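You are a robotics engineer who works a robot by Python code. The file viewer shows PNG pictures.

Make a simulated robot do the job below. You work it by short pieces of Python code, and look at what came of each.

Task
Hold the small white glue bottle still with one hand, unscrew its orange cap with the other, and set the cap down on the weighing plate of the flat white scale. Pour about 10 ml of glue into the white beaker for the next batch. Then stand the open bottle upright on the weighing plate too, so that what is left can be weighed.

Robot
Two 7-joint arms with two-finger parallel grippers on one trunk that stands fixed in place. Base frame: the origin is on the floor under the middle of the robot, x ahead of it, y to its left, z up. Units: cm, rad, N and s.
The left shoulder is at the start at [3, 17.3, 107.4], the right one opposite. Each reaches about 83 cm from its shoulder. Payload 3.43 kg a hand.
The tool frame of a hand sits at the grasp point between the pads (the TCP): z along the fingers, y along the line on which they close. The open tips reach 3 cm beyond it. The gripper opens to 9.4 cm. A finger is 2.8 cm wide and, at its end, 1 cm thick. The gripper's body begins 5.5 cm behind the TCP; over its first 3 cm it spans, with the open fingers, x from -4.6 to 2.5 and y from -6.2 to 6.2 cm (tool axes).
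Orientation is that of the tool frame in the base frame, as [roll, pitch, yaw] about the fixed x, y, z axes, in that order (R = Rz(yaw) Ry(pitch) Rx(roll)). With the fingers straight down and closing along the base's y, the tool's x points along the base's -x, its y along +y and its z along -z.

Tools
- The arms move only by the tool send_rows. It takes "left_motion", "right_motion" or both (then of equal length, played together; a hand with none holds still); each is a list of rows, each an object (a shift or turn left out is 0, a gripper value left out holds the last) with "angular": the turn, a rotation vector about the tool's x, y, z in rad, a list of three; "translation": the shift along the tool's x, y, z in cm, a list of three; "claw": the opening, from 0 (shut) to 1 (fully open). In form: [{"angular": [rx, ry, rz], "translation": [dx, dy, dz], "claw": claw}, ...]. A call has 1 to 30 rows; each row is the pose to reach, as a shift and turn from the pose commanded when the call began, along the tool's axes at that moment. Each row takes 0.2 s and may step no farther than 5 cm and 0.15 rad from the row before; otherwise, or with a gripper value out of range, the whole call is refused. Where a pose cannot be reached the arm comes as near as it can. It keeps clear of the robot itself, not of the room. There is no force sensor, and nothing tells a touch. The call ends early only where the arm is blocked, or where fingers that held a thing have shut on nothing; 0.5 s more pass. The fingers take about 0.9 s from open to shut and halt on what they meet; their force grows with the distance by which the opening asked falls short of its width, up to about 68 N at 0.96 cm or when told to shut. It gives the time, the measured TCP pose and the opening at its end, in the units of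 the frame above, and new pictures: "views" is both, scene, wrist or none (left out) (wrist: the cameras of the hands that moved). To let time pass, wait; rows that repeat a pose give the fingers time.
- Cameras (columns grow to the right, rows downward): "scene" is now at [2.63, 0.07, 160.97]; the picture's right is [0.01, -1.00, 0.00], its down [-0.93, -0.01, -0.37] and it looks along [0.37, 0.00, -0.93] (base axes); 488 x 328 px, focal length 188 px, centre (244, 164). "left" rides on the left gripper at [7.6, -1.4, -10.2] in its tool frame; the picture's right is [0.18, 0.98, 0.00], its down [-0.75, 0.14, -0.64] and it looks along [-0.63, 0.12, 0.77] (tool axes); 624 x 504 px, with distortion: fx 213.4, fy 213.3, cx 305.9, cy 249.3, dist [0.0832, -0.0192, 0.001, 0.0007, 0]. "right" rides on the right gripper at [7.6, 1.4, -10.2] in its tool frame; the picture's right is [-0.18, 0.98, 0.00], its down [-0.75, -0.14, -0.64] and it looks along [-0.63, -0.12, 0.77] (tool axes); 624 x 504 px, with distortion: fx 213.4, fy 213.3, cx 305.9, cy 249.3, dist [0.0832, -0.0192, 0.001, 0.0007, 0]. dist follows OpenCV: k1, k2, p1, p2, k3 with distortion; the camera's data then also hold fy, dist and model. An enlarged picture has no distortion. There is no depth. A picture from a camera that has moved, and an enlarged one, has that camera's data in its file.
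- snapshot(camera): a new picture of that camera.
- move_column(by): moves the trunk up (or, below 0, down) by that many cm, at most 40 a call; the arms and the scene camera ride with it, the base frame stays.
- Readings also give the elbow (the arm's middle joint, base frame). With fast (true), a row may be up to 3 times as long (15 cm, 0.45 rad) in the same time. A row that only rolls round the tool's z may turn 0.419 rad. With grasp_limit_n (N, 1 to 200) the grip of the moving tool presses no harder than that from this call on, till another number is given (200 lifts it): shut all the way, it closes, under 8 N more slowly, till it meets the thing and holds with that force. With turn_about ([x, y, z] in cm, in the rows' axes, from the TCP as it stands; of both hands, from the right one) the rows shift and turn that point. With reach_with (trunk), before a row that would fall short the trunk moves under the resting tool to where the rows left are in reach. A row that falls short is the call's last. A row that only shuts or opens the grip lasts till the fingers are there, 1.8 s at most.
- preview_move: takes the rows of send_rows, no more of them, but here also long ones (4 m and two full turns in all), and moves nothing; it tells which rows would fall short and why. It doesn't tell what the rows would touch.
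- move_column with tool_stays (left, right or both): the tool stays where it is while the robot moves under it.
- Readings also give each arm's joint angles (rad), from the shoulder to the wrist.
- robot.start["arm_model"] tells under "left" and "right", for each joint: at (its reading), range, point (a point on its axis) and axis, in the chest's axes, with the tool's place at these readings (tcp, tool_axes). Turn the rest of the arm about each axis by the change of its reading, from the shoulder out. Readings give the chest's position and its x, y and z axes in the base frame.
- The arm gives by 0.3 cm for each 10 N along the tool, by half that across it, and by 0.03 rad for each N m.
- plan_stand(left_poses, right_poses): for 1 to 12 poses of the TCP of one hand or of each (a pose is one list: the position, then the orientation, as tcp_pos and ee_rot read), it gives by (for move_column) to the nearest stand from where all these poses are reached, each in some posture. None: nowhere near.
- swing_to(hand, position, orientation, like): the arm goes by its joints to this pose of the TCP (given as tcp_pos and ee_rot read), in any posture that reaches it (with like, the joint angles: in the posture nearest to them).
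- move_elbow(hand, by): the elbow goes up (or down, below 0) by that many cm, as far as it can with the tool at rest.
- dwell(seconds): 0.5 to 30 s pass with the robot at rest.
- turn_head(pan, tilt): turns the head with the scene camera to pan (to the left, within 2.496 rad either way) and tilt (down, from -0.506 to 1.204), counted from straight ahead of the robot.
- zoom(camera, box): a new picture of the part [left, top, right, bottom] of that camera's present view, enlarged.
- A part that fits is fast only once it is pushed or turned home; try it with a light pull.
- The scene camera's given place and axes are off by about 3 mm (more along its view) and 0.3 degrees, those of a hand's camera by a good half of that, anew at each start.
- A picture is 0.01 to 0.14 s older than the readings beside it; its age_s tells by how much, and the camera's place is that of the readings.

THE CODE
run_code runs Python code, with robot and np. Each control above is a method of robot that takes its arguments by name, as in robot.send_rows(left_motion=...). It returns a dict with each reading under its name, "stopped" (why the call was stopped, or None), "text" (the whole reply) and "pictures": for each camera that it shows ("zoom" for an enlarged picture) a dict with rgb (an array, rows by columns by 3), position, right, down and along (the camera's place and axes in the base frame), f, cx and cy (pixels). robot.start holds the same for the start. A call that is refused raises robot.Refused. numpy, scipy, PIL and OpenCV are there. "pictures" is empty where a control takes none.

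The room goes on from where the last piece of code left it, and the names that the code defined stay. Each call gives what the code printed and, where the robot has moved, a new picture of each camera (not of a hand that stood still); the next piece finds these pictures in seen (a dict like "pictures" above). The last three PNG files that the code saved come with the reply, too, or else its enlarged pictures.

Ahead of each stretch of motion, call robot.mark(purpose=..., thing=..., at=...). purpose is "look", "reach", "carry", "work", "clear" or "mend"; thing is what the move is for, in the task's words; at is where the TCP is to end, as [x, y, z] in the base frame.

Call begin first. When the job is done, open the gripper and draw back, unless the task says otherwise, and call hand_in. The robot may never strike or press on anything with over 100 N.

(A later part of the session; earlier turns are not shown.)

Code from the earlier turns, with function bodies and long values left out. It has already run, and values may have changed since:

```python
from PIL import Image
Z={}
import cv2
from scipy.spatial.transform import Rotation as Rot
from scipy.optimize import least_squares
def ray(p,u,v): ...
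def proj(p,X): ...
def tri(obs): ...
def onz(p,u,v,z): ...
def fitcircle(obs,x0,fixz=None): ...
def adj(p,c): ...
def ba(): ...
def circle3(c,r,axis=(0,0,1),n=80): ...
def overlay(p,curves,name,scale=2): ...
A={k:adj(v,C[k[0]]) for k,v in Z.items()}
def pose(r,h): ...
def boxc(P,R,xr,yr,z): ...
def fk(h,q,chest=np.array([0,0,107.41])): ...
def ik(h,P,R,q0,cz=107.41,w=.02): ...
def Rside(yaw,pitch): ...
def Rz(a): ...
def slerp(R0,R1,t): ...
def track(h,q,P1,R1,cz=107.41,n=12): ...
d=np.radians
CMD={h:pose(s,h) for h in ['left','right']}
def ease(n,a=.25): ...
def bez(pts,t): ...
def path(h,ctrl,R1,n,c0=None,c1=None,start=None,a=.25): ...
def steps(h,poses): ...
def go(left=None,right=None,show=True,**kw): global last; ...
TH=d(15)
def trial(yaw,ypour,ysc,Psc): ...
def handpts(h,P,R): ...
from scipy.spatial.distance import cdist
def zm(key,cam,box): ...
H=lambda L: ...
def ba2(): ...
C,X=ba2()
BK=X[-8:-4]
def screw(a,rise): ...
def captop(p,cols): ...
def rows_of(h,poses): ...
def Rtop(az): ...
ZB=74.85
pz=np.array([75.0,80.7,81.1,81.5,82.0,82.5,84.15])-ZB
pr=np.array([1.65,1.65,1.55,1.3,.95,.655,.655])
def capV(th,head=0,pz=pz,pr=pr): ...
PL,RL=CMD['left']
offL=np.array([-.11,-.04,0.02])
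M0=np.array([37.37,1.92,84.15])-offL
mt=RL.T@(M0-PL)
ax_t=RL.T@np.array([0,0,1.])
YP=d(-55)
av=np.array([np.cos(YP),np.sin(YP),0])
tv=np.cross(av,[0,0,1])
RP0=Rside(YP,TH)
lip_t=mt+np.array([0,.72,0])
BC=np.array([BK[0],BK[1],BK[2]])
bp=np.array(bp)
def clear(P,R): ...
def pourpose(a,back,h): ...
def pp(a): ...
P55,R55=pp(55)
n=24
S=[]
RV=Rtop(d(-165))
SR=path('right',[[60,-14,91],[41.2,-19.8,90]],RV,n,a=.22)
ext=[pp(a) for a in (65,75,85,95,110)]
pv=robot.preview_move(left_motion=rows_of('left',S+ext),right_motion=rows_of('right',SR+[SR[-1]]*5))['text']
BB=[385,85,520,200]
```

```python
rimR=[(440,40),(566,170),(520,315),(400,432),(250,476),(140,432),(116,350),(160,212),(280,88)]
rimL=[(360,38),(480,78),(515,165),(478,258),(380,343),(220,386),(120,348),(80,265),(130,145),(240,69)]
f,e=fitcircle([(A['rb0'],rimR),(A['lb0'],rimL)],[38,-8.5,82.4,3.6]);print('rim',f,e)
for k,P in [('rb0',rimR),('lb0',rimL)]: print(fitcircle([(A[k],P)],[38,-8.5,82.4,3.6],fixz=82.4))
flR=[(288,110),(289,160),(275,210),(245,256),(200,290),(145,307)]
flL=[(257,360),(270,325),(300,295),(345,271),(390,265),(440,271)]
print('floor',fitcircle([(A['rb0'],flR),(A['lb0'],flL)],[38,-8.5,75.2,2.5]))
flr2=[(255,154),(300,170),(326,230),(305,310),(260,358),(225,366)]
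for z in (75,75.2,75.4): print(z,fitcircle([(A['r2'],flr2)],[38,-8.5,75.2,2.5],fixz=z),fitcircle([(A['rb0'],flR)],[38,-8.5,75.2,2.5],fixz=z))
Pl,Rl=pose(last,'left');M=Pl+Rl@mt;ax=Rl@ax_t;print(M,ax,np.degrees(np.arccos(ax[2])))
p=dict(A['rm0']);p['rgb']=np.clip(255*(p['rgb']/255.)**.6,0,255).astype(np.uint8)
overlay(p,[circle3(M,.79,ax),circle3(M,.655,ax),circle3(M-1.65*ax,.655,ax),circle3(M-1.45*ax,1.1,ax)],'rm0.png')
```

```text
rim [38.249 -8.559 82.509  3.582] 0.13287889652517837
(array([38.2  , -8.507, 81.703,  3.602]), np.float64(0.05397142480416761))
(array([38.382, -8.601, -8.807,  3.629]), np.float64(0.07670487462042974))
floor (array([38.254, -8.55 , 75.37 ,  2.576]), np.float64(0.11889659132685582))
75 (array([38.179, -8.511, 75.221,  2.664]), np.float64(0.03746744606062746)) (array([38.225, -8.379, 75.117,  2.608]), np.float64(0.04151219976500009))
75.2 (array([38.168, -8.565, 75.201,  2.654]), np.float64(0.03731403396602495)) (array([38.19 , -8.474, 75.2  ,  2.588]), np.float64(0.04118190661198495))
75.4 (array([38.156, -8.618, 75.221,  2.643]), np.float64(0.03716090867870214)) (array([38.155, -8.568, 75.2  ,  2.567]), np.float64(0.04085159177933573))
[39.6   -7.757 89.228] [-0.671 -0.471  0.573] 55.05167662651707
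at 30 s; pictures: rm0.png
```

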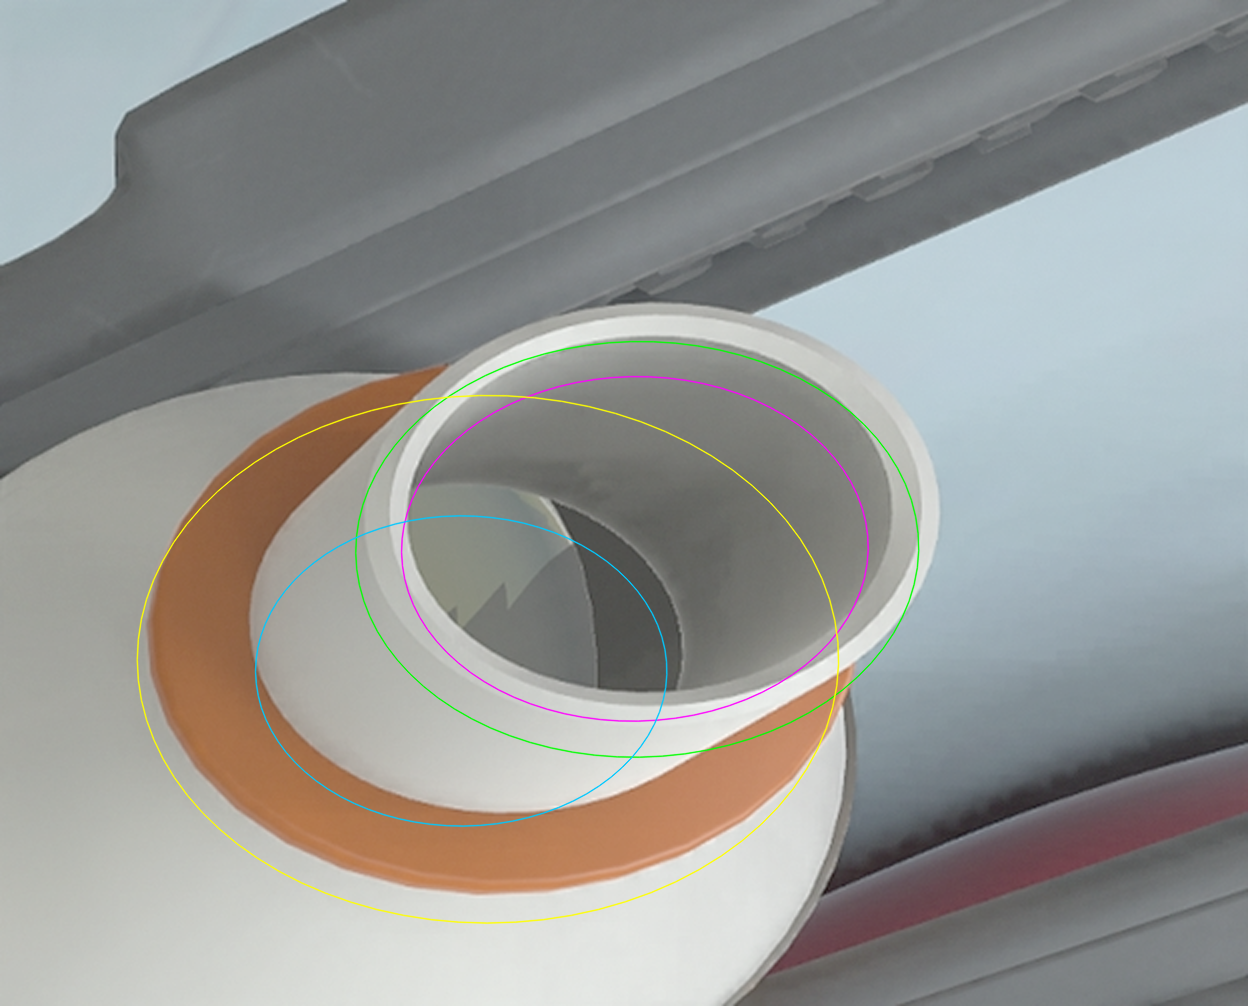

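```python
def fixM(p,M,ax,pts_):
    o=p['position'];v=(M-o)/np.linalg.norm(M-o)
    def res(q):
        r=[]
        for u,w in pts_:
            oo,dd=ray(p,u,w);X=oo+dd*((q-oo)@ax)/(dd@ax);r.append(np.linalg.norm(X-q)-.79)
        return np.r_[r,.1*(q-M)@v]
    return least_squares(res,M).x
M2=fixM(A['rm0'],M,ax,H([(655,302),(939,510),(650,727),(364,515),(450,365),(860,365),(850,668)]));print(M2-M)
def wallhit(p,u,v,M,ax):
    o,dd=ray(p,u,v);t0=((M-o)@ax)/(dd@ax)
    for t in np.arange(t0+.01,t0+12,.005):
        X=o+dd*t;zz=(X-M)@ax;rho=np.linalg.norm(X-M-zz*ax)
        if rho>np.interp(zz+pz[-1],pz,pr)+(0.1 if zz>-1.7 else 0): return X,zz,rho
th=np.arccos(ax[2])
for u,v in H([(552,502),(573,543),(590,590),(597,640),(598,680)]):
    X,zz,rho=wallhit(A['rm0'],u,v,M2,ax);head=X[2]-(M2[2]-.655*np.sin(th))
    print(round(zz,2),round(rho,2),round(head,2),capV(th,head))
```

```text
[-0.183 -0.133  0.077]
-3.97 1.65 -2.34 35.156991900734084
-4.2 1.65 -2.33 35.33558664338561
-4.45 1.65 -2.31 35.620568113937736
-4.73 1.65 -2.31 35.61981605993412
-4.95 1.65 -2.32 35.53256949577029
at 30 s; pictures: none, as the robot has not moved
```

```python
ANG=55
LOG=[]
def tilt(a1,n,a=.3):
    global ANG
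    r=go([pp(ANG+(a1-ANG)*t) for t in ease(n,a)],show=False);ANG=a1
    Pl,Rl=pose(r,'left');ax=Rl@ax_t;print('t',r['clock'],'tilt',np.degrees(np.arccos(ax[2])),'mouth',Pl+Rl@mt,r['left_joint angles'])
    return r
def boxaround(cam,X,w,h):
    p=seen[cam] if cam!='right' else RCAM
    u,v=proj(p,X)[0];return [int(u-w/2),int(v-h/2),int(u+w/2),int(v+h/2)]
RCAM=robot.snapshot(camera='right')['pictures']['right']
def mouthzoom(key):
    Pl,Rl=pose(last,'left');return zm(key,'right',boxaround('right',Pl+Rl@mt,80,64))
robot.mark(purpose='work',thing='pour glue into the white beaker',at=pp(85)[0].round(1).tolist())
tilt(78,10)
mouthzoom('rm1');zm('rb1','right',BB);
```

```text
left err [-0.081  0.156 -0.038] [ 0.     0.003 -0.002]
right err [0.2  0.2  0.06] [ 0.004 -0.003  0.004]
t 32.4 tilt 77.86736462213891 mouth [39.302 -7.557 87.134] [0.098, 1.237, 0.099, 2.286, 2.485, 1.529, -1.958]
at 34 s; pictures: scene, left, 094_zoom.png, 095_zoom.png
```

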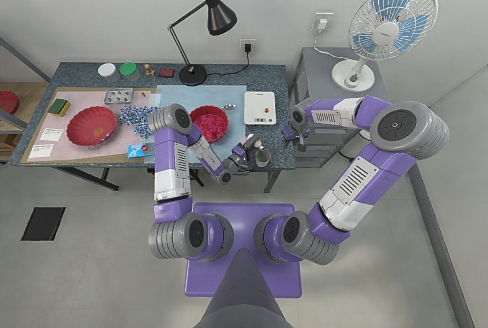

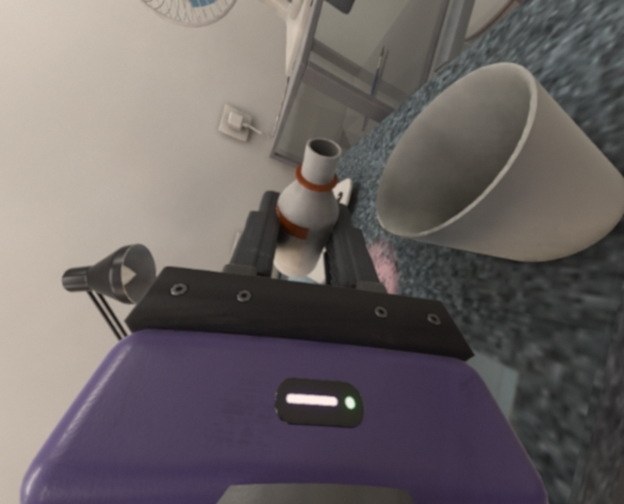

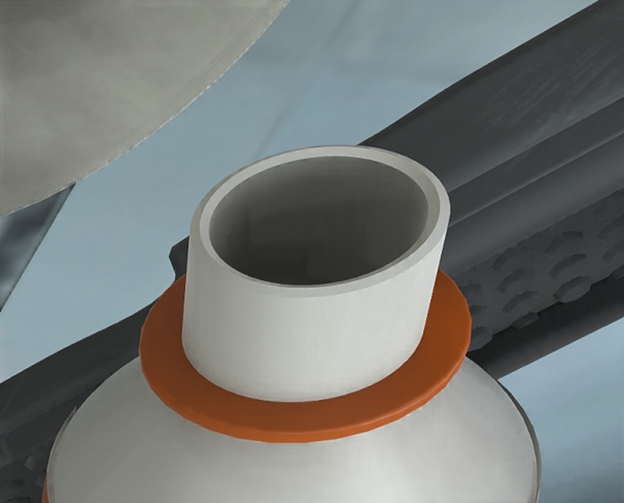

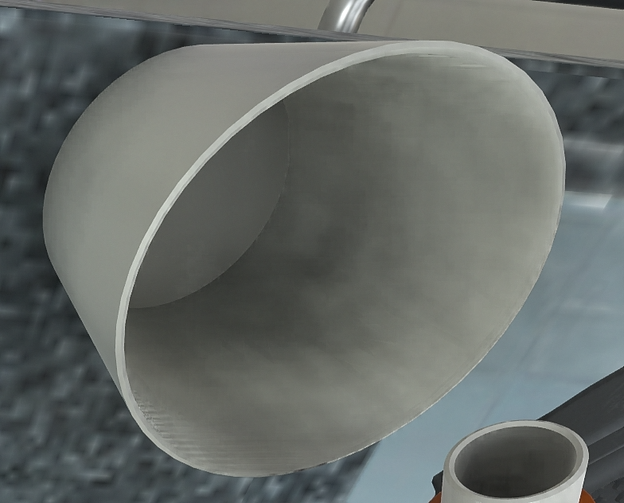

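```python
import time
def watch(n,name,box=[385,85,535,215]):
    ims=[]
    for i in range(n):
        z=robot.zoom(camera='right',box=box);p=z['pictures']['zoom'];LOG.append((ANG,p));ims.append(p['rgb'])
    while len(ims)%2: ims.append(ims[-1]*0)
    Image.fromarray(np.vstack([np.hstack(ims[i:i+2]) for i in range(0,len(ims),2)])).save(name)
tilt(83,5)
watch(4,'w.png')
```

```text
left err [-0.039 -0.009  0.076] [-0.002  0.002 -0.004]
right err [0.21 0.2  0.06] [ 0.004 -0.003  0.004]
t 38.0 tilt 82.82706409220056 mouth [39.285 -7.75  86.845] [0.077, 1.248, 0.08, 2.274, 2.48, 1.566, -2.025]
at 40 s; pictures: scene, left, w.png
```

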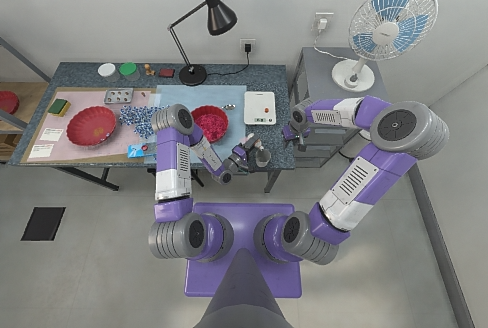

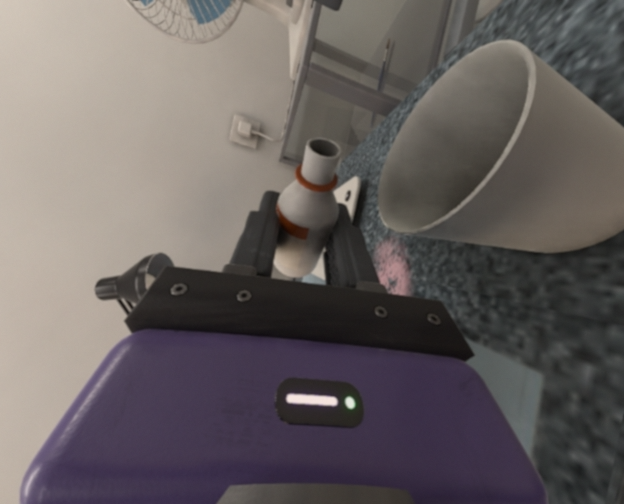

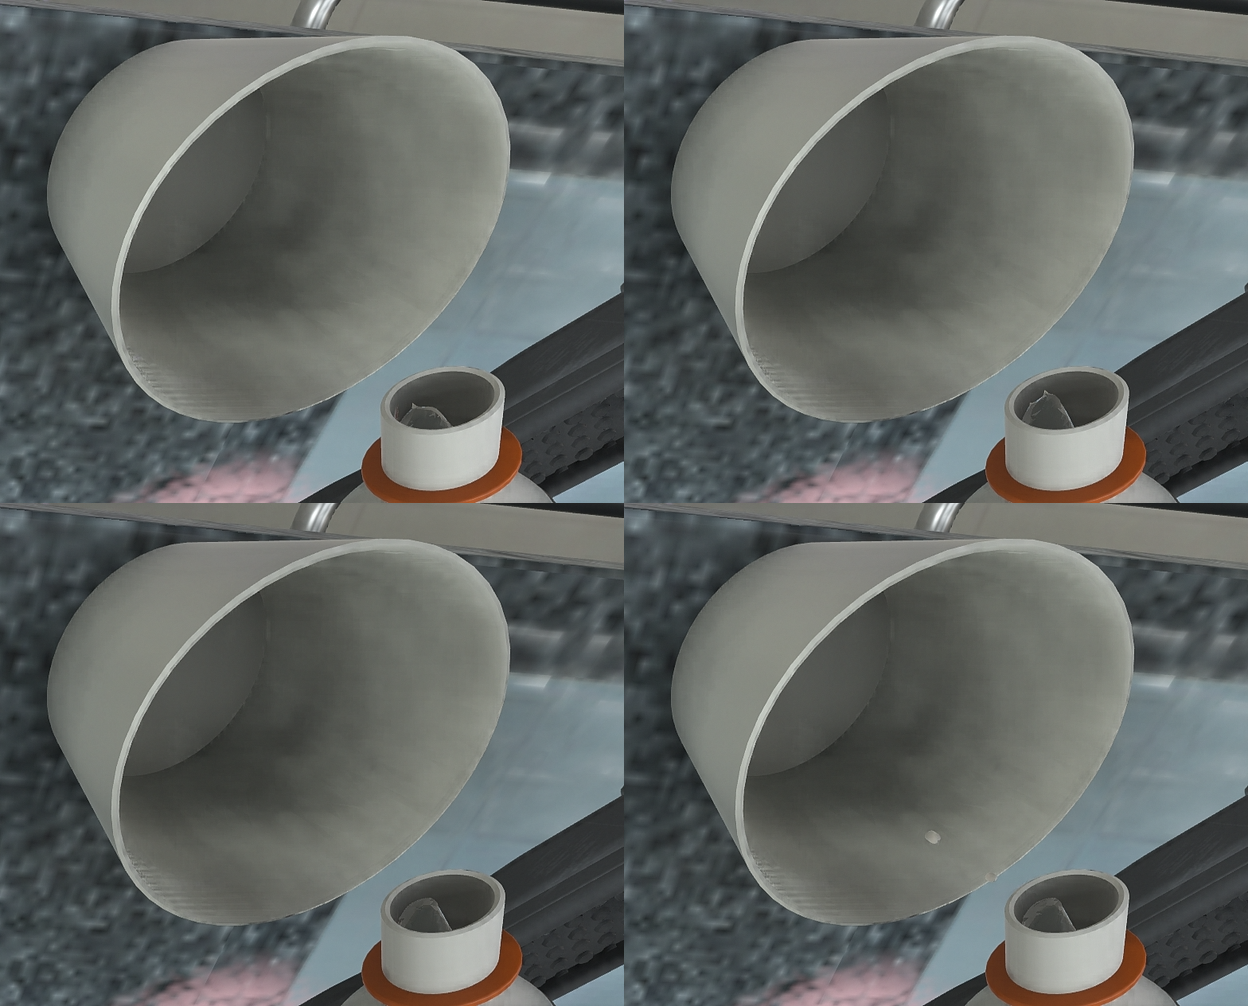

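```python
tilt(86,3)
watch(4,'w.png')
zm('lm2','left',[280,100,480,260]);Image.fromarray(Z['lm2']['rgb']).save('lm.png')
```

```text
left err [-0.078 -0.042  0.015] [-0.001  0.002 -0.004]
right err [0.2  0.2  0.06] [ 0.004 -0.003  0.004]
t 44.1 tilt 85.84140862870964 mouth [39.215 -7.805 86.545] [0.065, 1.257, 0.07, 2.269, 2.48, 1.585, -2.066]
at 48 s; pictures: scene, w.png, lm.png
```

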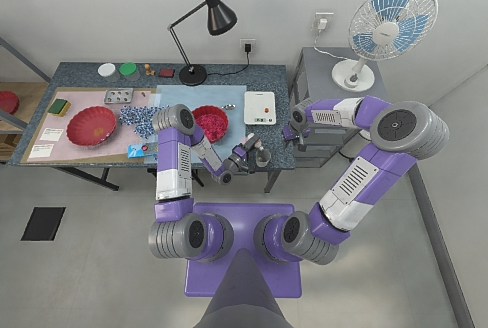

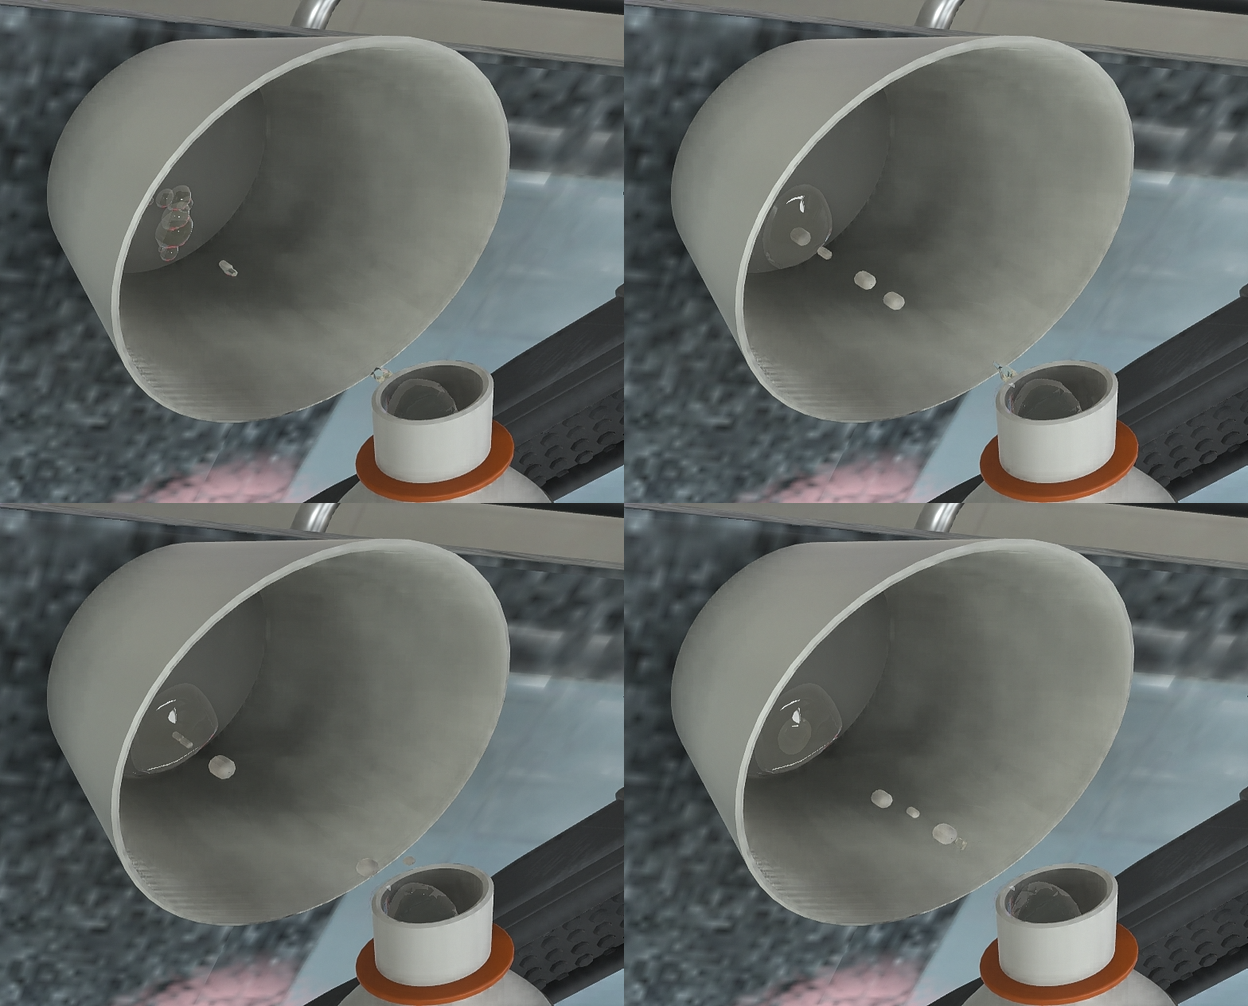

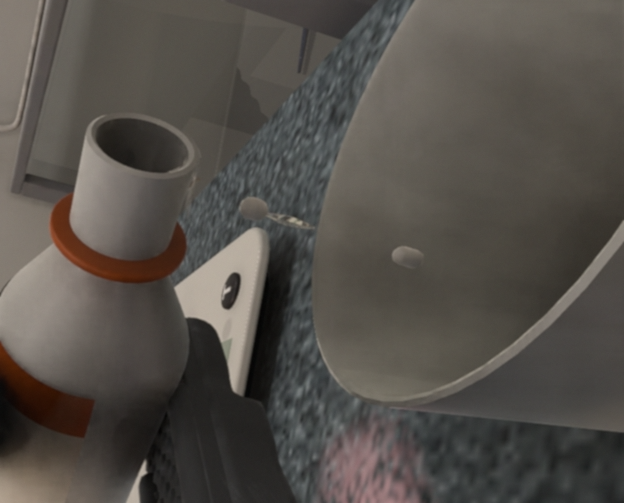

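```python
old=pp(86)
def pp(a): return pourpose(a,np.interp(a,[60,84],[1.2,.7]),np.interp(a,[30,50,60,70,80,86,90,100],[7.6,6.6,5.8,5.0,4.2,3.6,3.3,2.6]))
new=pp(86);print(clear(new[0]+offL,new[1]))
r=go([(old[0]+(new[0]-old[0])*t,new[1]) for t in (.3,.7,1)],show=False);print(r['clock'])
watch(4,'w.png')
```

```text
(np.float64(0.9317858545525994), np.float64(79.97942793138168))
left err [-0.009 -0.045 -0.105] [-0.001  0.002 -0.004]
right err [0.2  0.2  0.06] [ 0.004 -0.003  0.004]
50.2
at 52 s; pictures: scene, left, w.png
```

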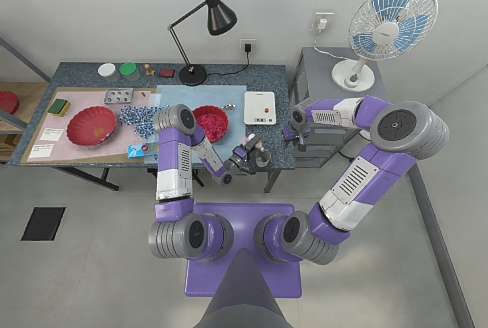

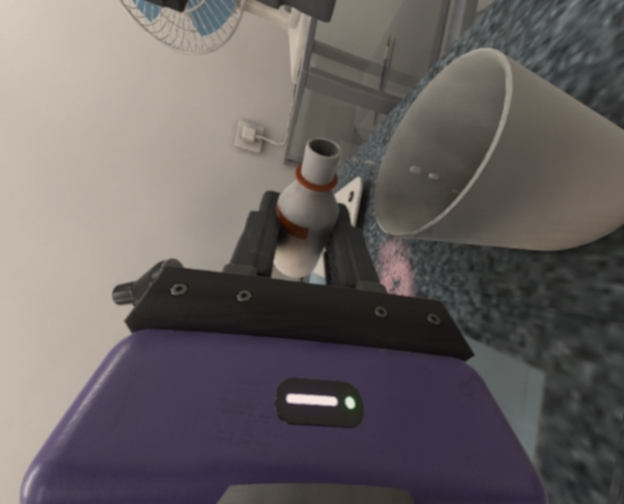

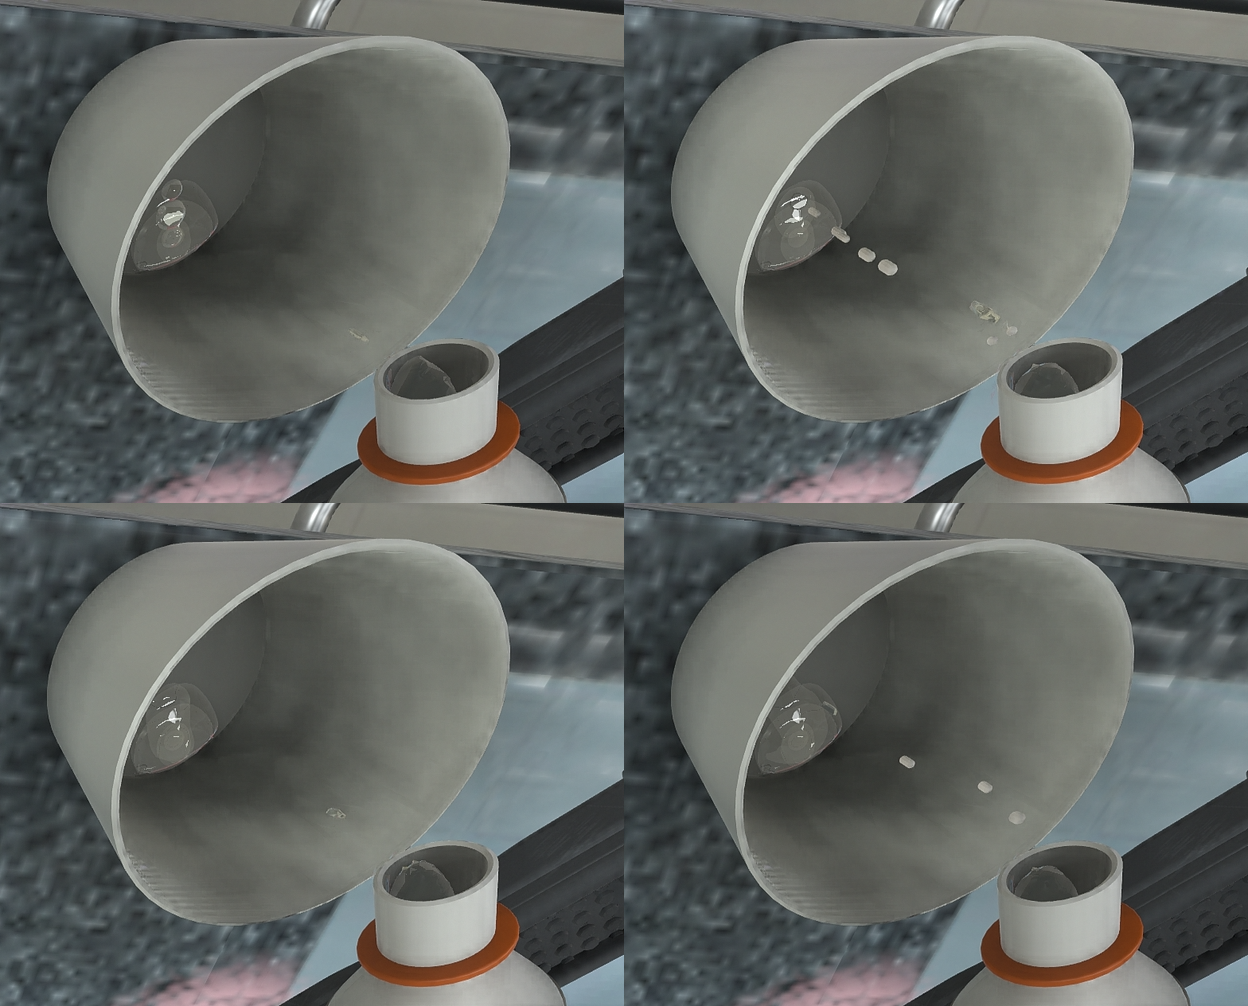

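```python
last=robot.dwell(seconds=3);print(last['clock'])
watch(2,'w.png')
FB=[398,98,462,168]
zm('rf1','right',FB);zm('sb1','scene',[250,145,276,171])
def enh(im,lo=40,hi=150,sc=2):
    return cv2.resize(np.clip((im.astype(float)-lo)/(hi-lo)*255,0,255).astype(np.uint8),None,fx=sc,fy=sc,interpolation=cv2.INTER_CUBIC)
Image.fromarray(enh(Z['rf1']['rgb'])).save('rf.png');Image.fromarray(enh(Z['sb1']['rgb'])).save('sb.png')
```

```text
58.4
at 61 s; pictures: scene, w.png, rf.png, sb.png
```

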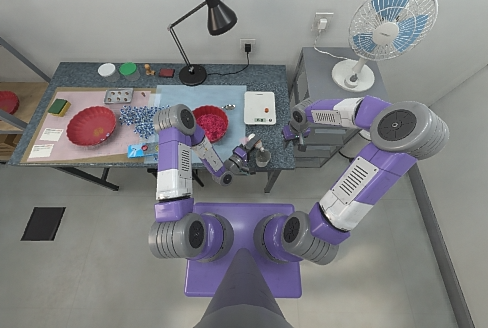

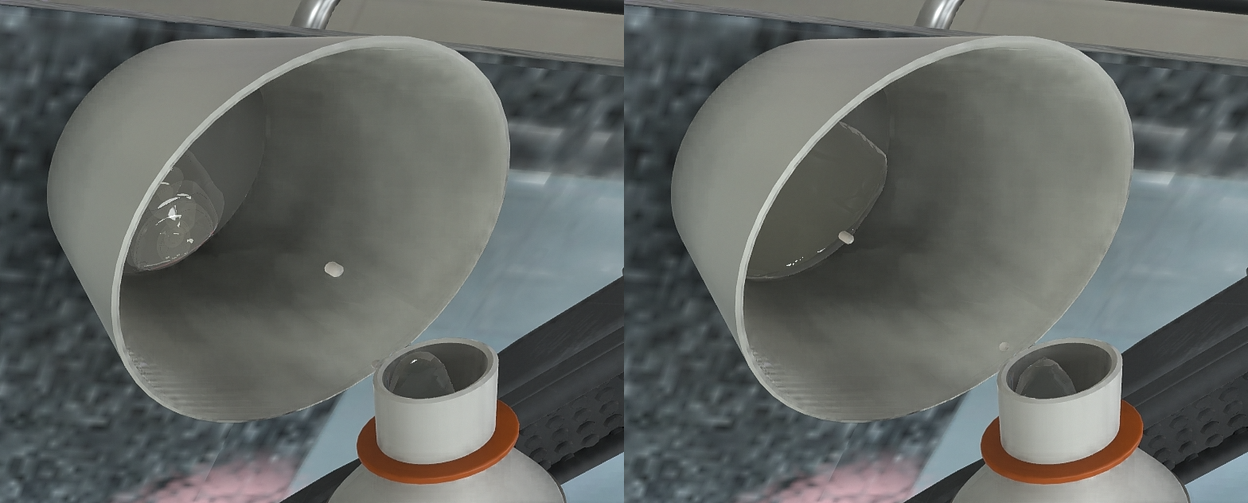

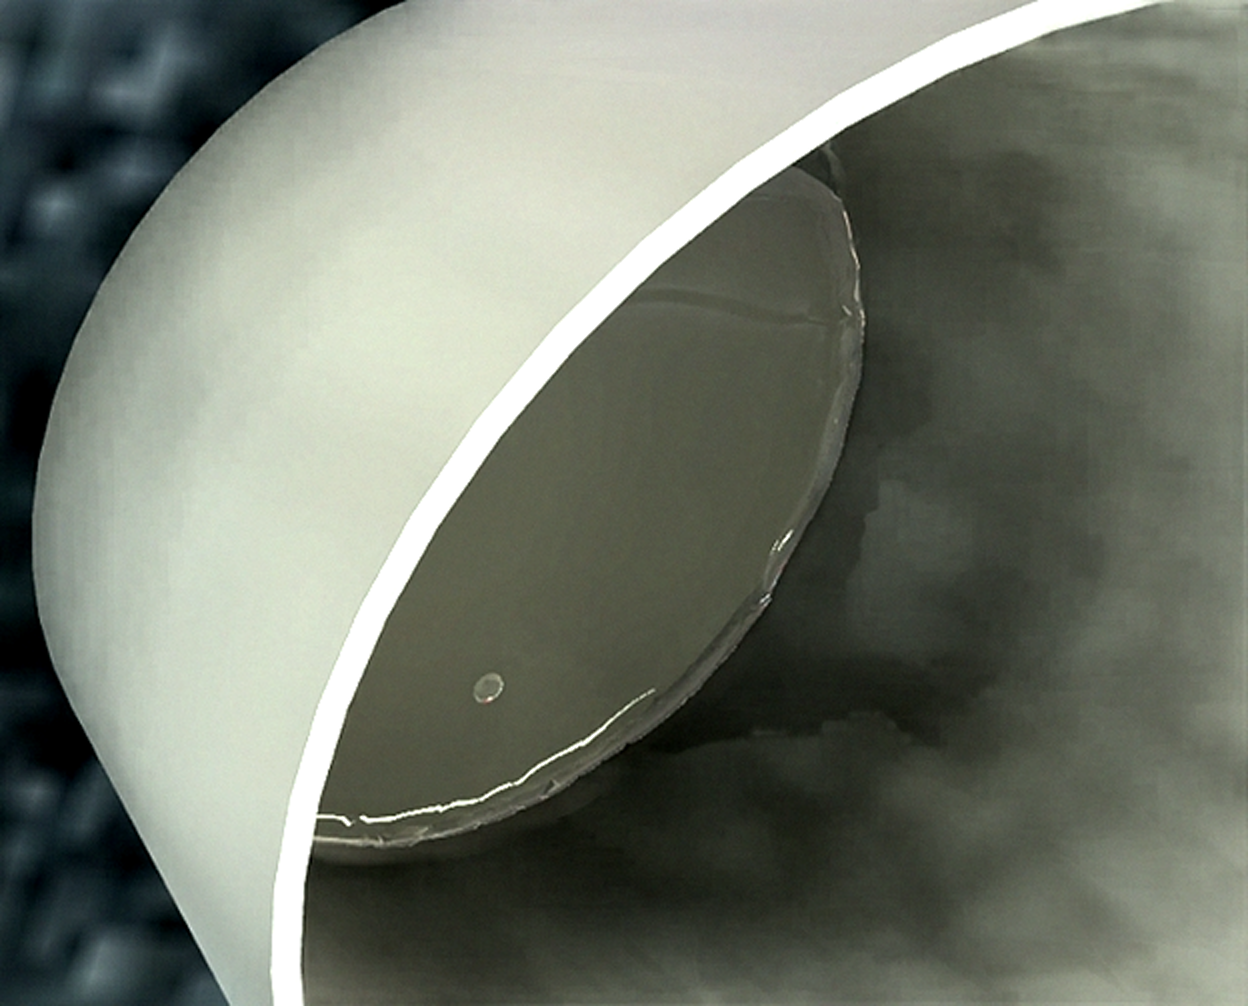

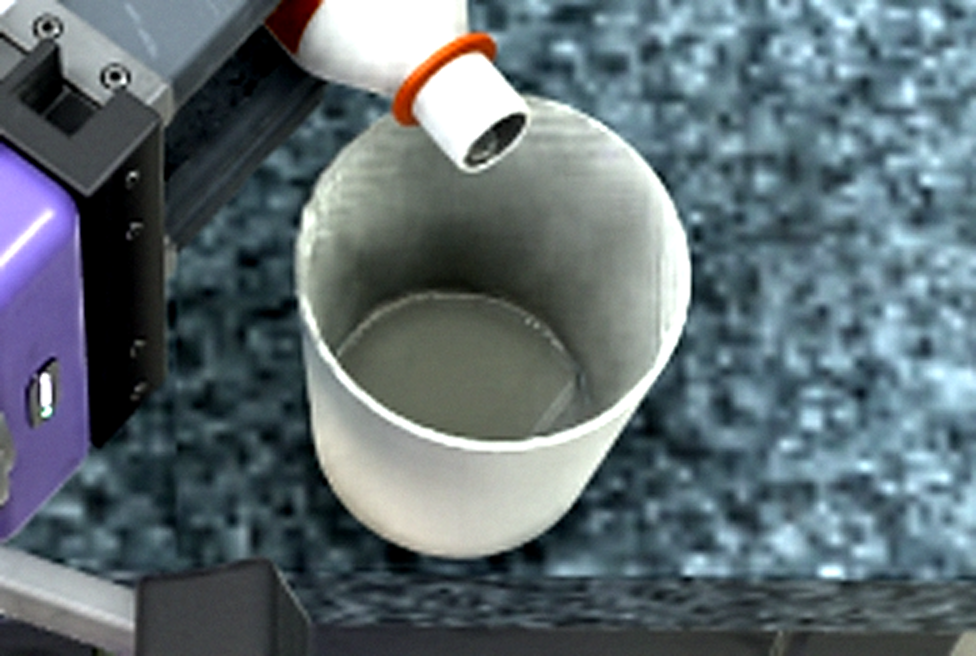

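```python
def fixed(p):
    q=dict(p)
    for k in('position','right','down','along'): q[k]=A['rb0'][k]
    return q
cxy=np.array([38.19,-8.49]);ZF=75.22;RF=2.588;SL=(3.45-RF)/(82.4-ZF)
def unwrap(p,h0=-.5,h1=1.2):
    q=fixed(p);az=d(np.linspace(5,125,480));hs=np.linspace(h1,h0,171)
    AZ,HS=np.meshgrid(az,hs);rr=RF+SL*HS
    uv=proj(q,np.c_[(cxy[0]+rr*np.cos(AZ)).ravel(),(cxy[1]+rr*np.sin(AZ)).ravel(),(ZF+HS).ravel()]).astype(np.float32)
    im=cv2.remap(np.ascontiguousarray(p['rgb']),uv[:,0].reshape(AZ.shape),uv[:,1].reshape(AZ.shape),cv2.INTER_CUBIC)
    im=enh(im,45,120,2)
    for h in np.arange(0,1.01,.1):
        y=int(round((h1-h)*200))
        for x in range(0,960,120): cv2.line(im,(x,y),(x+(16 if abs(h*2-round(h*2))<.01 else 6),y),(0,255,0),1)
    return im
zm('rf2','right',FB)
Image.fromarray(np.vstack([unwrap(Z[k]) for k in('rb1','rf1','rf2')])).save('u.png')
Image.fromarray(enh(Z['rf2']['rgb'])).save('rf.png')
def vol(h): return np.pi*h*(RF**2+RF*SL*h+(SL*h)**2/3)
print([(h,round(vol(h),1)) for h in(.1,.2,.3,.4,.45,.5,.6)])
```

```text
[(0.1, 2.1), (0.2, 4.2), (0.3, 6.4), (0.4, 8.6), (0.45, 9.7), (0.5, 10.8), (0.6, 13.0)]
at 64 s; pictures: u.png, rf.png
```

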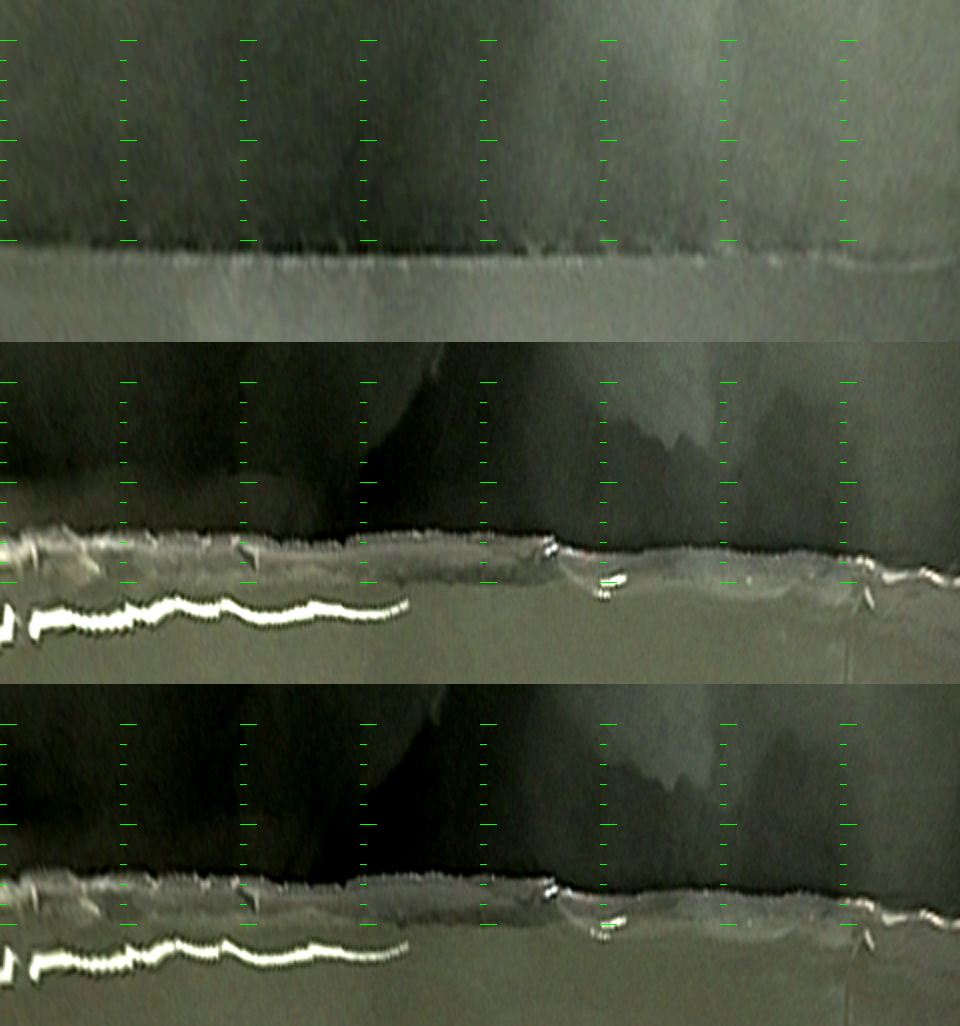

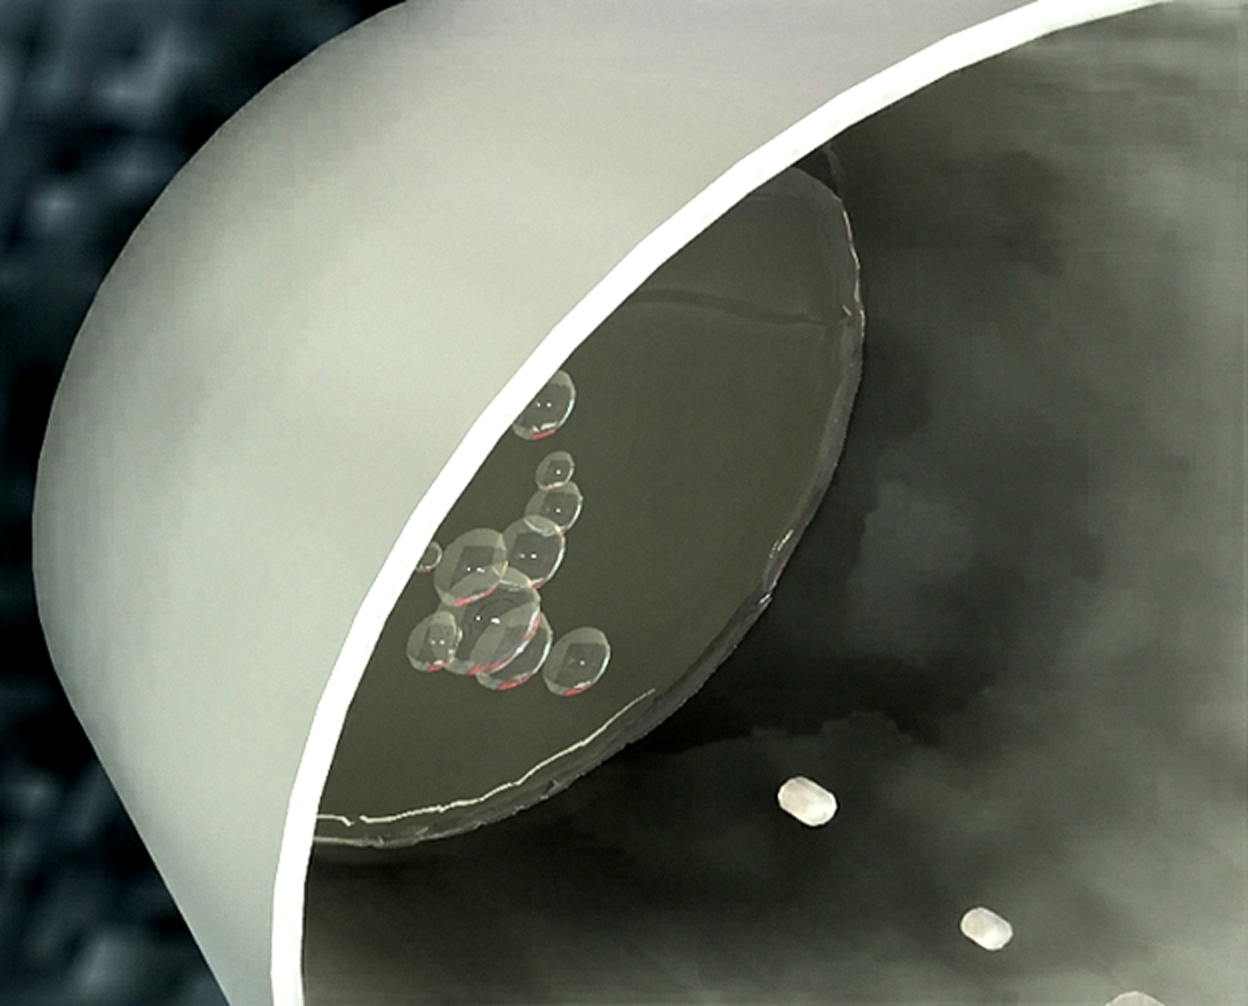

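```python
def axis_at(a):
    return Rot.from_rotvec(av*d(a-.16)).as_matrix()@np.array([0,0,1.])
def neckfit(p,a,guess):
    q=fixed(p);ax=axis_at(a);g=cv2.GaussianBlur(p['rgb'].astype(np.float32).mean(2),(0,0),1.0)
    from scipy.ndimage import map_coordinates
    v=guess-q['position'];v/=np.linalg.norm(v);e1=np.cross(v,[0,0,1]);e1/=np.linalg.norm(e1);e2=np.cross(v,e1)
    ci=circle3([0,0,0],.61,ax,48);co=circle3([0,0,0],.70,ax,48)
    def sc(M):
        a_=proj(q,M+co);b_=proj(q,M+ci)
        return np.minimum(map_coordinates(g,a_.T[::-1],order=1)-map_coordinates(g,b_.T[::-1],order=1),30).mean()
    M=guess
    for st,n in((.04,14),(.008,5)):
        M=max((M+i*st*e1+j*st*e2 for i in range(-n,n+1) for j in range(-n,n+1)),key=sc)
    return q,M,ax
def neckpic(p,a,guess,heads=(0,.1,.2,.3)):
    q,M,ax=neckfit(p,a,guess);th=np.arccos(ax[2]);dn=np.cross(av,ax);dn*=-np.sign(dn[2])
    u,v=proj(q,M)[0];w=int(q['f']*.095);x0=int(u-w);y0=int(v-w*.6);S_=400/(2*w)
    Mx=np.array([[S_,0,-x0*S_],[0,S_,-y0*S_]])
    im=cv2.warpAffine(enh(p['rgb'],30,150,1),Mx,(400,250),flags=cv2.INTER_CUBIC);im0=im.copy()
    for hd,col in zip(heads,[(0,255,0),(255,0,255),(0,200,255),(255,255,0)]):
        for sg in(-1,1):
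            ss=np.linspace(0,.9,10);dep=hd/np.sin(th)+ss/np.tan(th);dep=np.clip(dep,0,1.3)
            W=M-np.outer(ss,ax)+np.outer(.655-dep,dn)+sg*np.outer(np.sqrt(.655**2-(.655-dep)**2),av)
            for x,y in (proj(q,W)-[x0,y0])*S_: cv2.circle(im,(int(x*16),int(y*16)),20,col,-1,cv2.LINE_AA,4)
    return im
gs={0:[39.285,-7.75,86.845],1:[39.215,-7.805,86.545],2:[38.85,-8.1,86.6]}
ims=[neckpic(LOG[i][1],LOG[i][0],np.array(gs[g])) for i,g in[(1,0),(2,0),(3,0),(4,1),(5,1),(7,1),(9,2),(11,2),(13,2)]]
Image.fromarray(np.vstack([np.hstack(ims[i:i+3]) for i in(0,3,6)])).save('n.png')
```

```text
at 64 s; pictures: n.png
```

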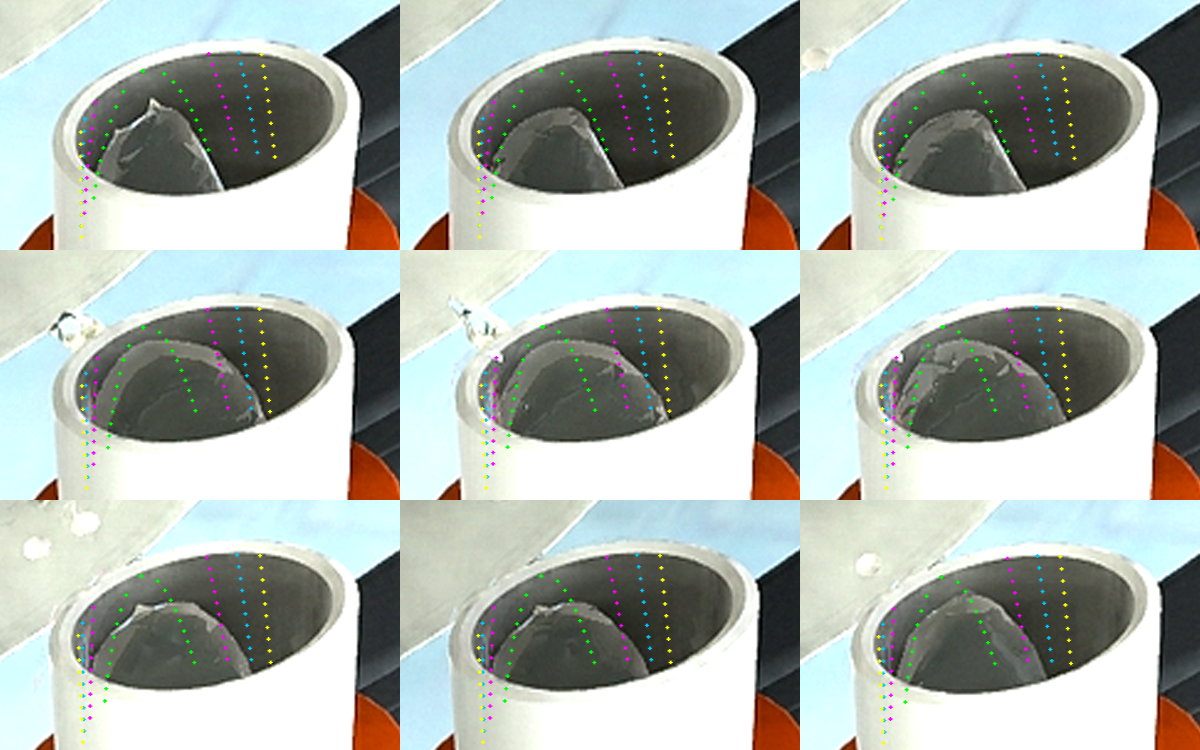

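```python
tilt(88.6,3)
def status(n=2):
    watch(n,'w.png');Pl,Rl=pose(last,'left');k='rf%d'%len(LOG);zm(k,'right',FB)
    ims=[neckpic(p,a,Pl+Rl@mt) for a,p in LOG[-n:]]
    top=np.hstack(ims);u=unwrap(Z[k]);W=max(top.shape[1],u.shape[1])
    pad=lambda im:np.pad(im,((0,0),(0,W-im.shape[1]),(0,0)))
    Image.fromarray(np.vstack([pad(top),pad(u)])).save('n.png');Image.fromarray(enh(Z[k]['rgb'],sc=1.5)).save('rf.png')
status(3)
```

```text
left err [ 0.02  -0.052  0.094] [-0.001  0.006 -0.003]
right err [0.21 0.2  0.06] [ 0.004 -0.003  0.004]
t 67.2 tilt 88.29908463089593 mouth [38.879 -8.123 86.621] [0.051, 1.265, 0.065, 2.276, 2.484, 1.614, -2.114]
at 70 s; pictures: scene, w.png, n.png, rf.png
```

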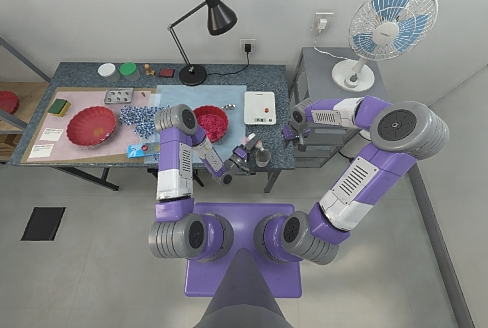

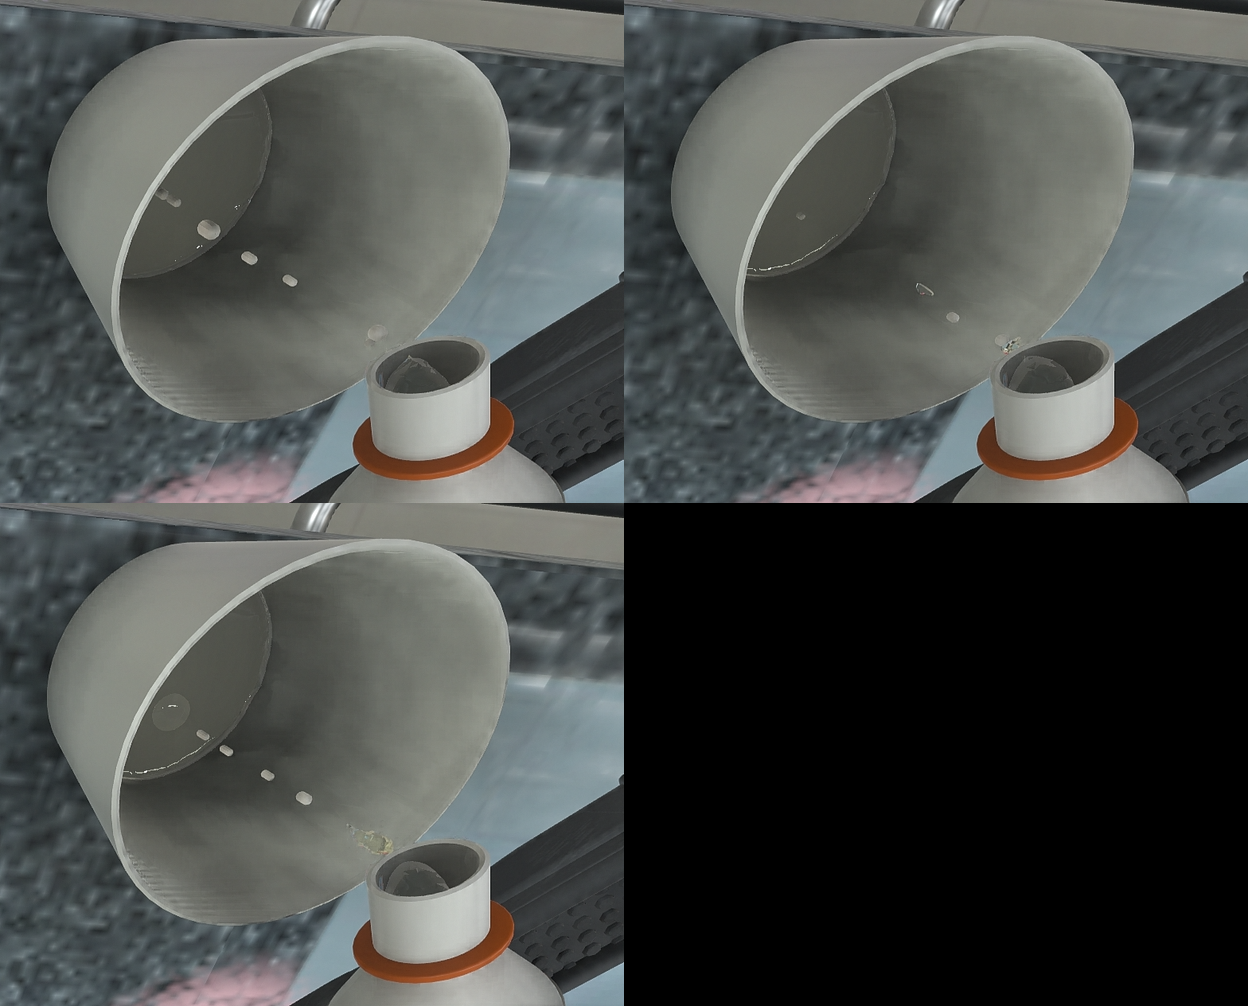

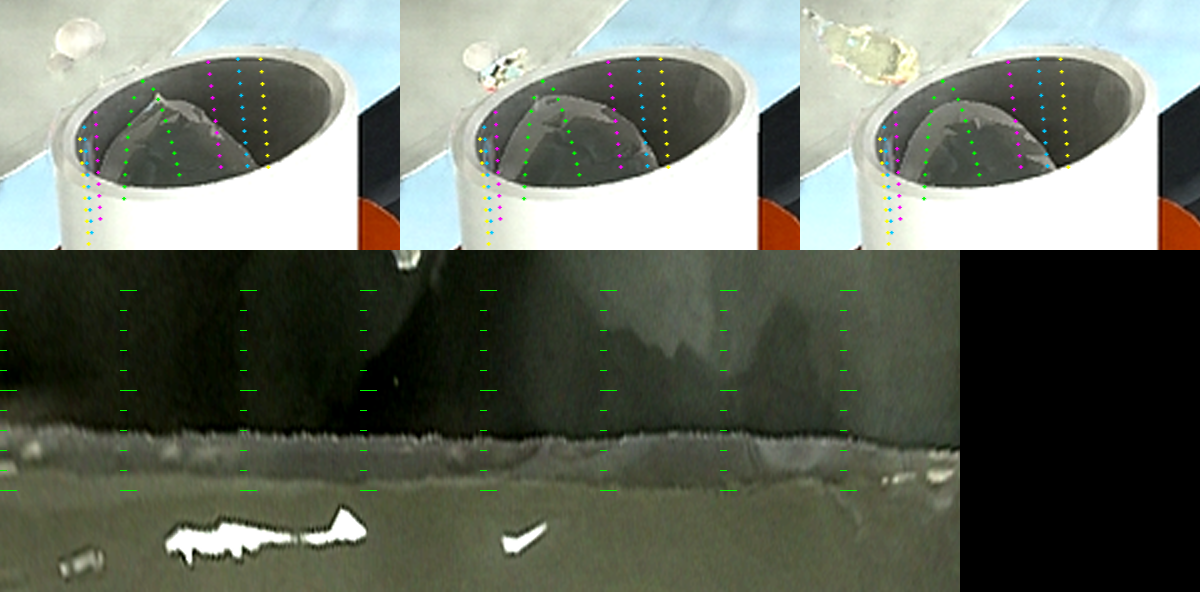

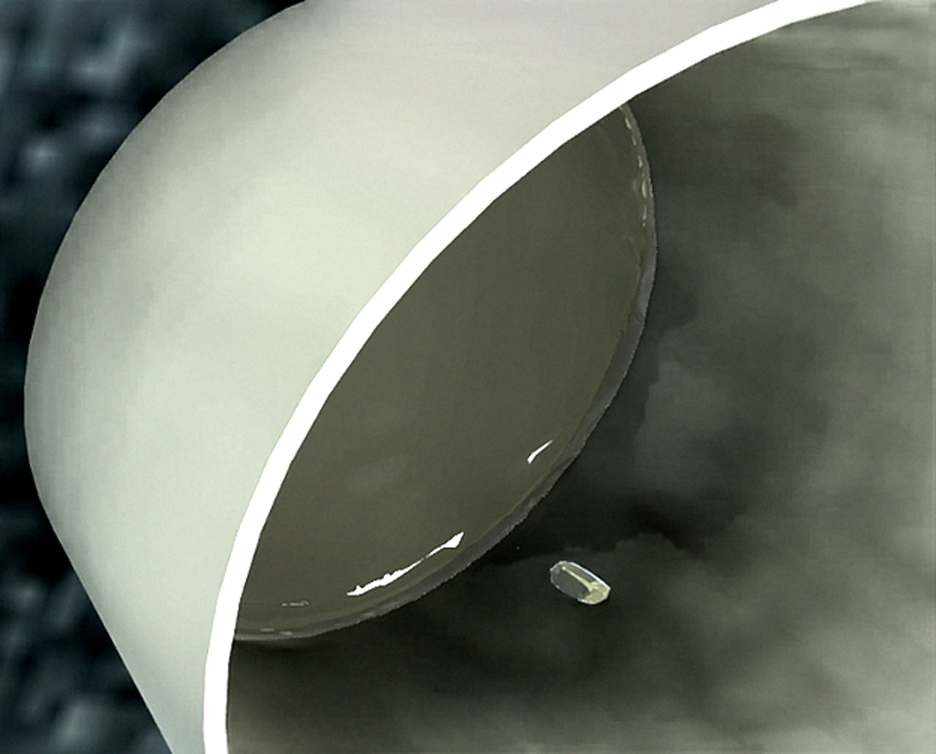

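```python
last=robot.dwell(seconds=2.5);print(last['clock'])
status(2)
def rewarp(p,ref):
    q=fixed(p);h,w=ref['rgb'].shape[:2];U,V=np.meshgrid(np.arange(w),np.arange(h))
    return cv2.remap(np.ascontiguousarray(p['rgb']),((U-ref['cx'])/ref['f']*p['f']+p['cx']).astype(np.float32),((V-ref['cy'])/ref['f']*p['f']+p['cy']).astype(np.float32),cv2.INTER_CUBIC)
k='rf%d'%len(LOG);a_=enh(rewarp(Z['rb1'],Z[k]),40,200).mean(2);b_=enh(Z[k]['rgb'],40,200).mean(2)
Image.fromarray(np.dstack([a_,b_,b_]).astype(np.uint8)).save('rf.png')
```

```text
72.8
at 73 s; pictures: scene, w.png, n.png, rf.png
```

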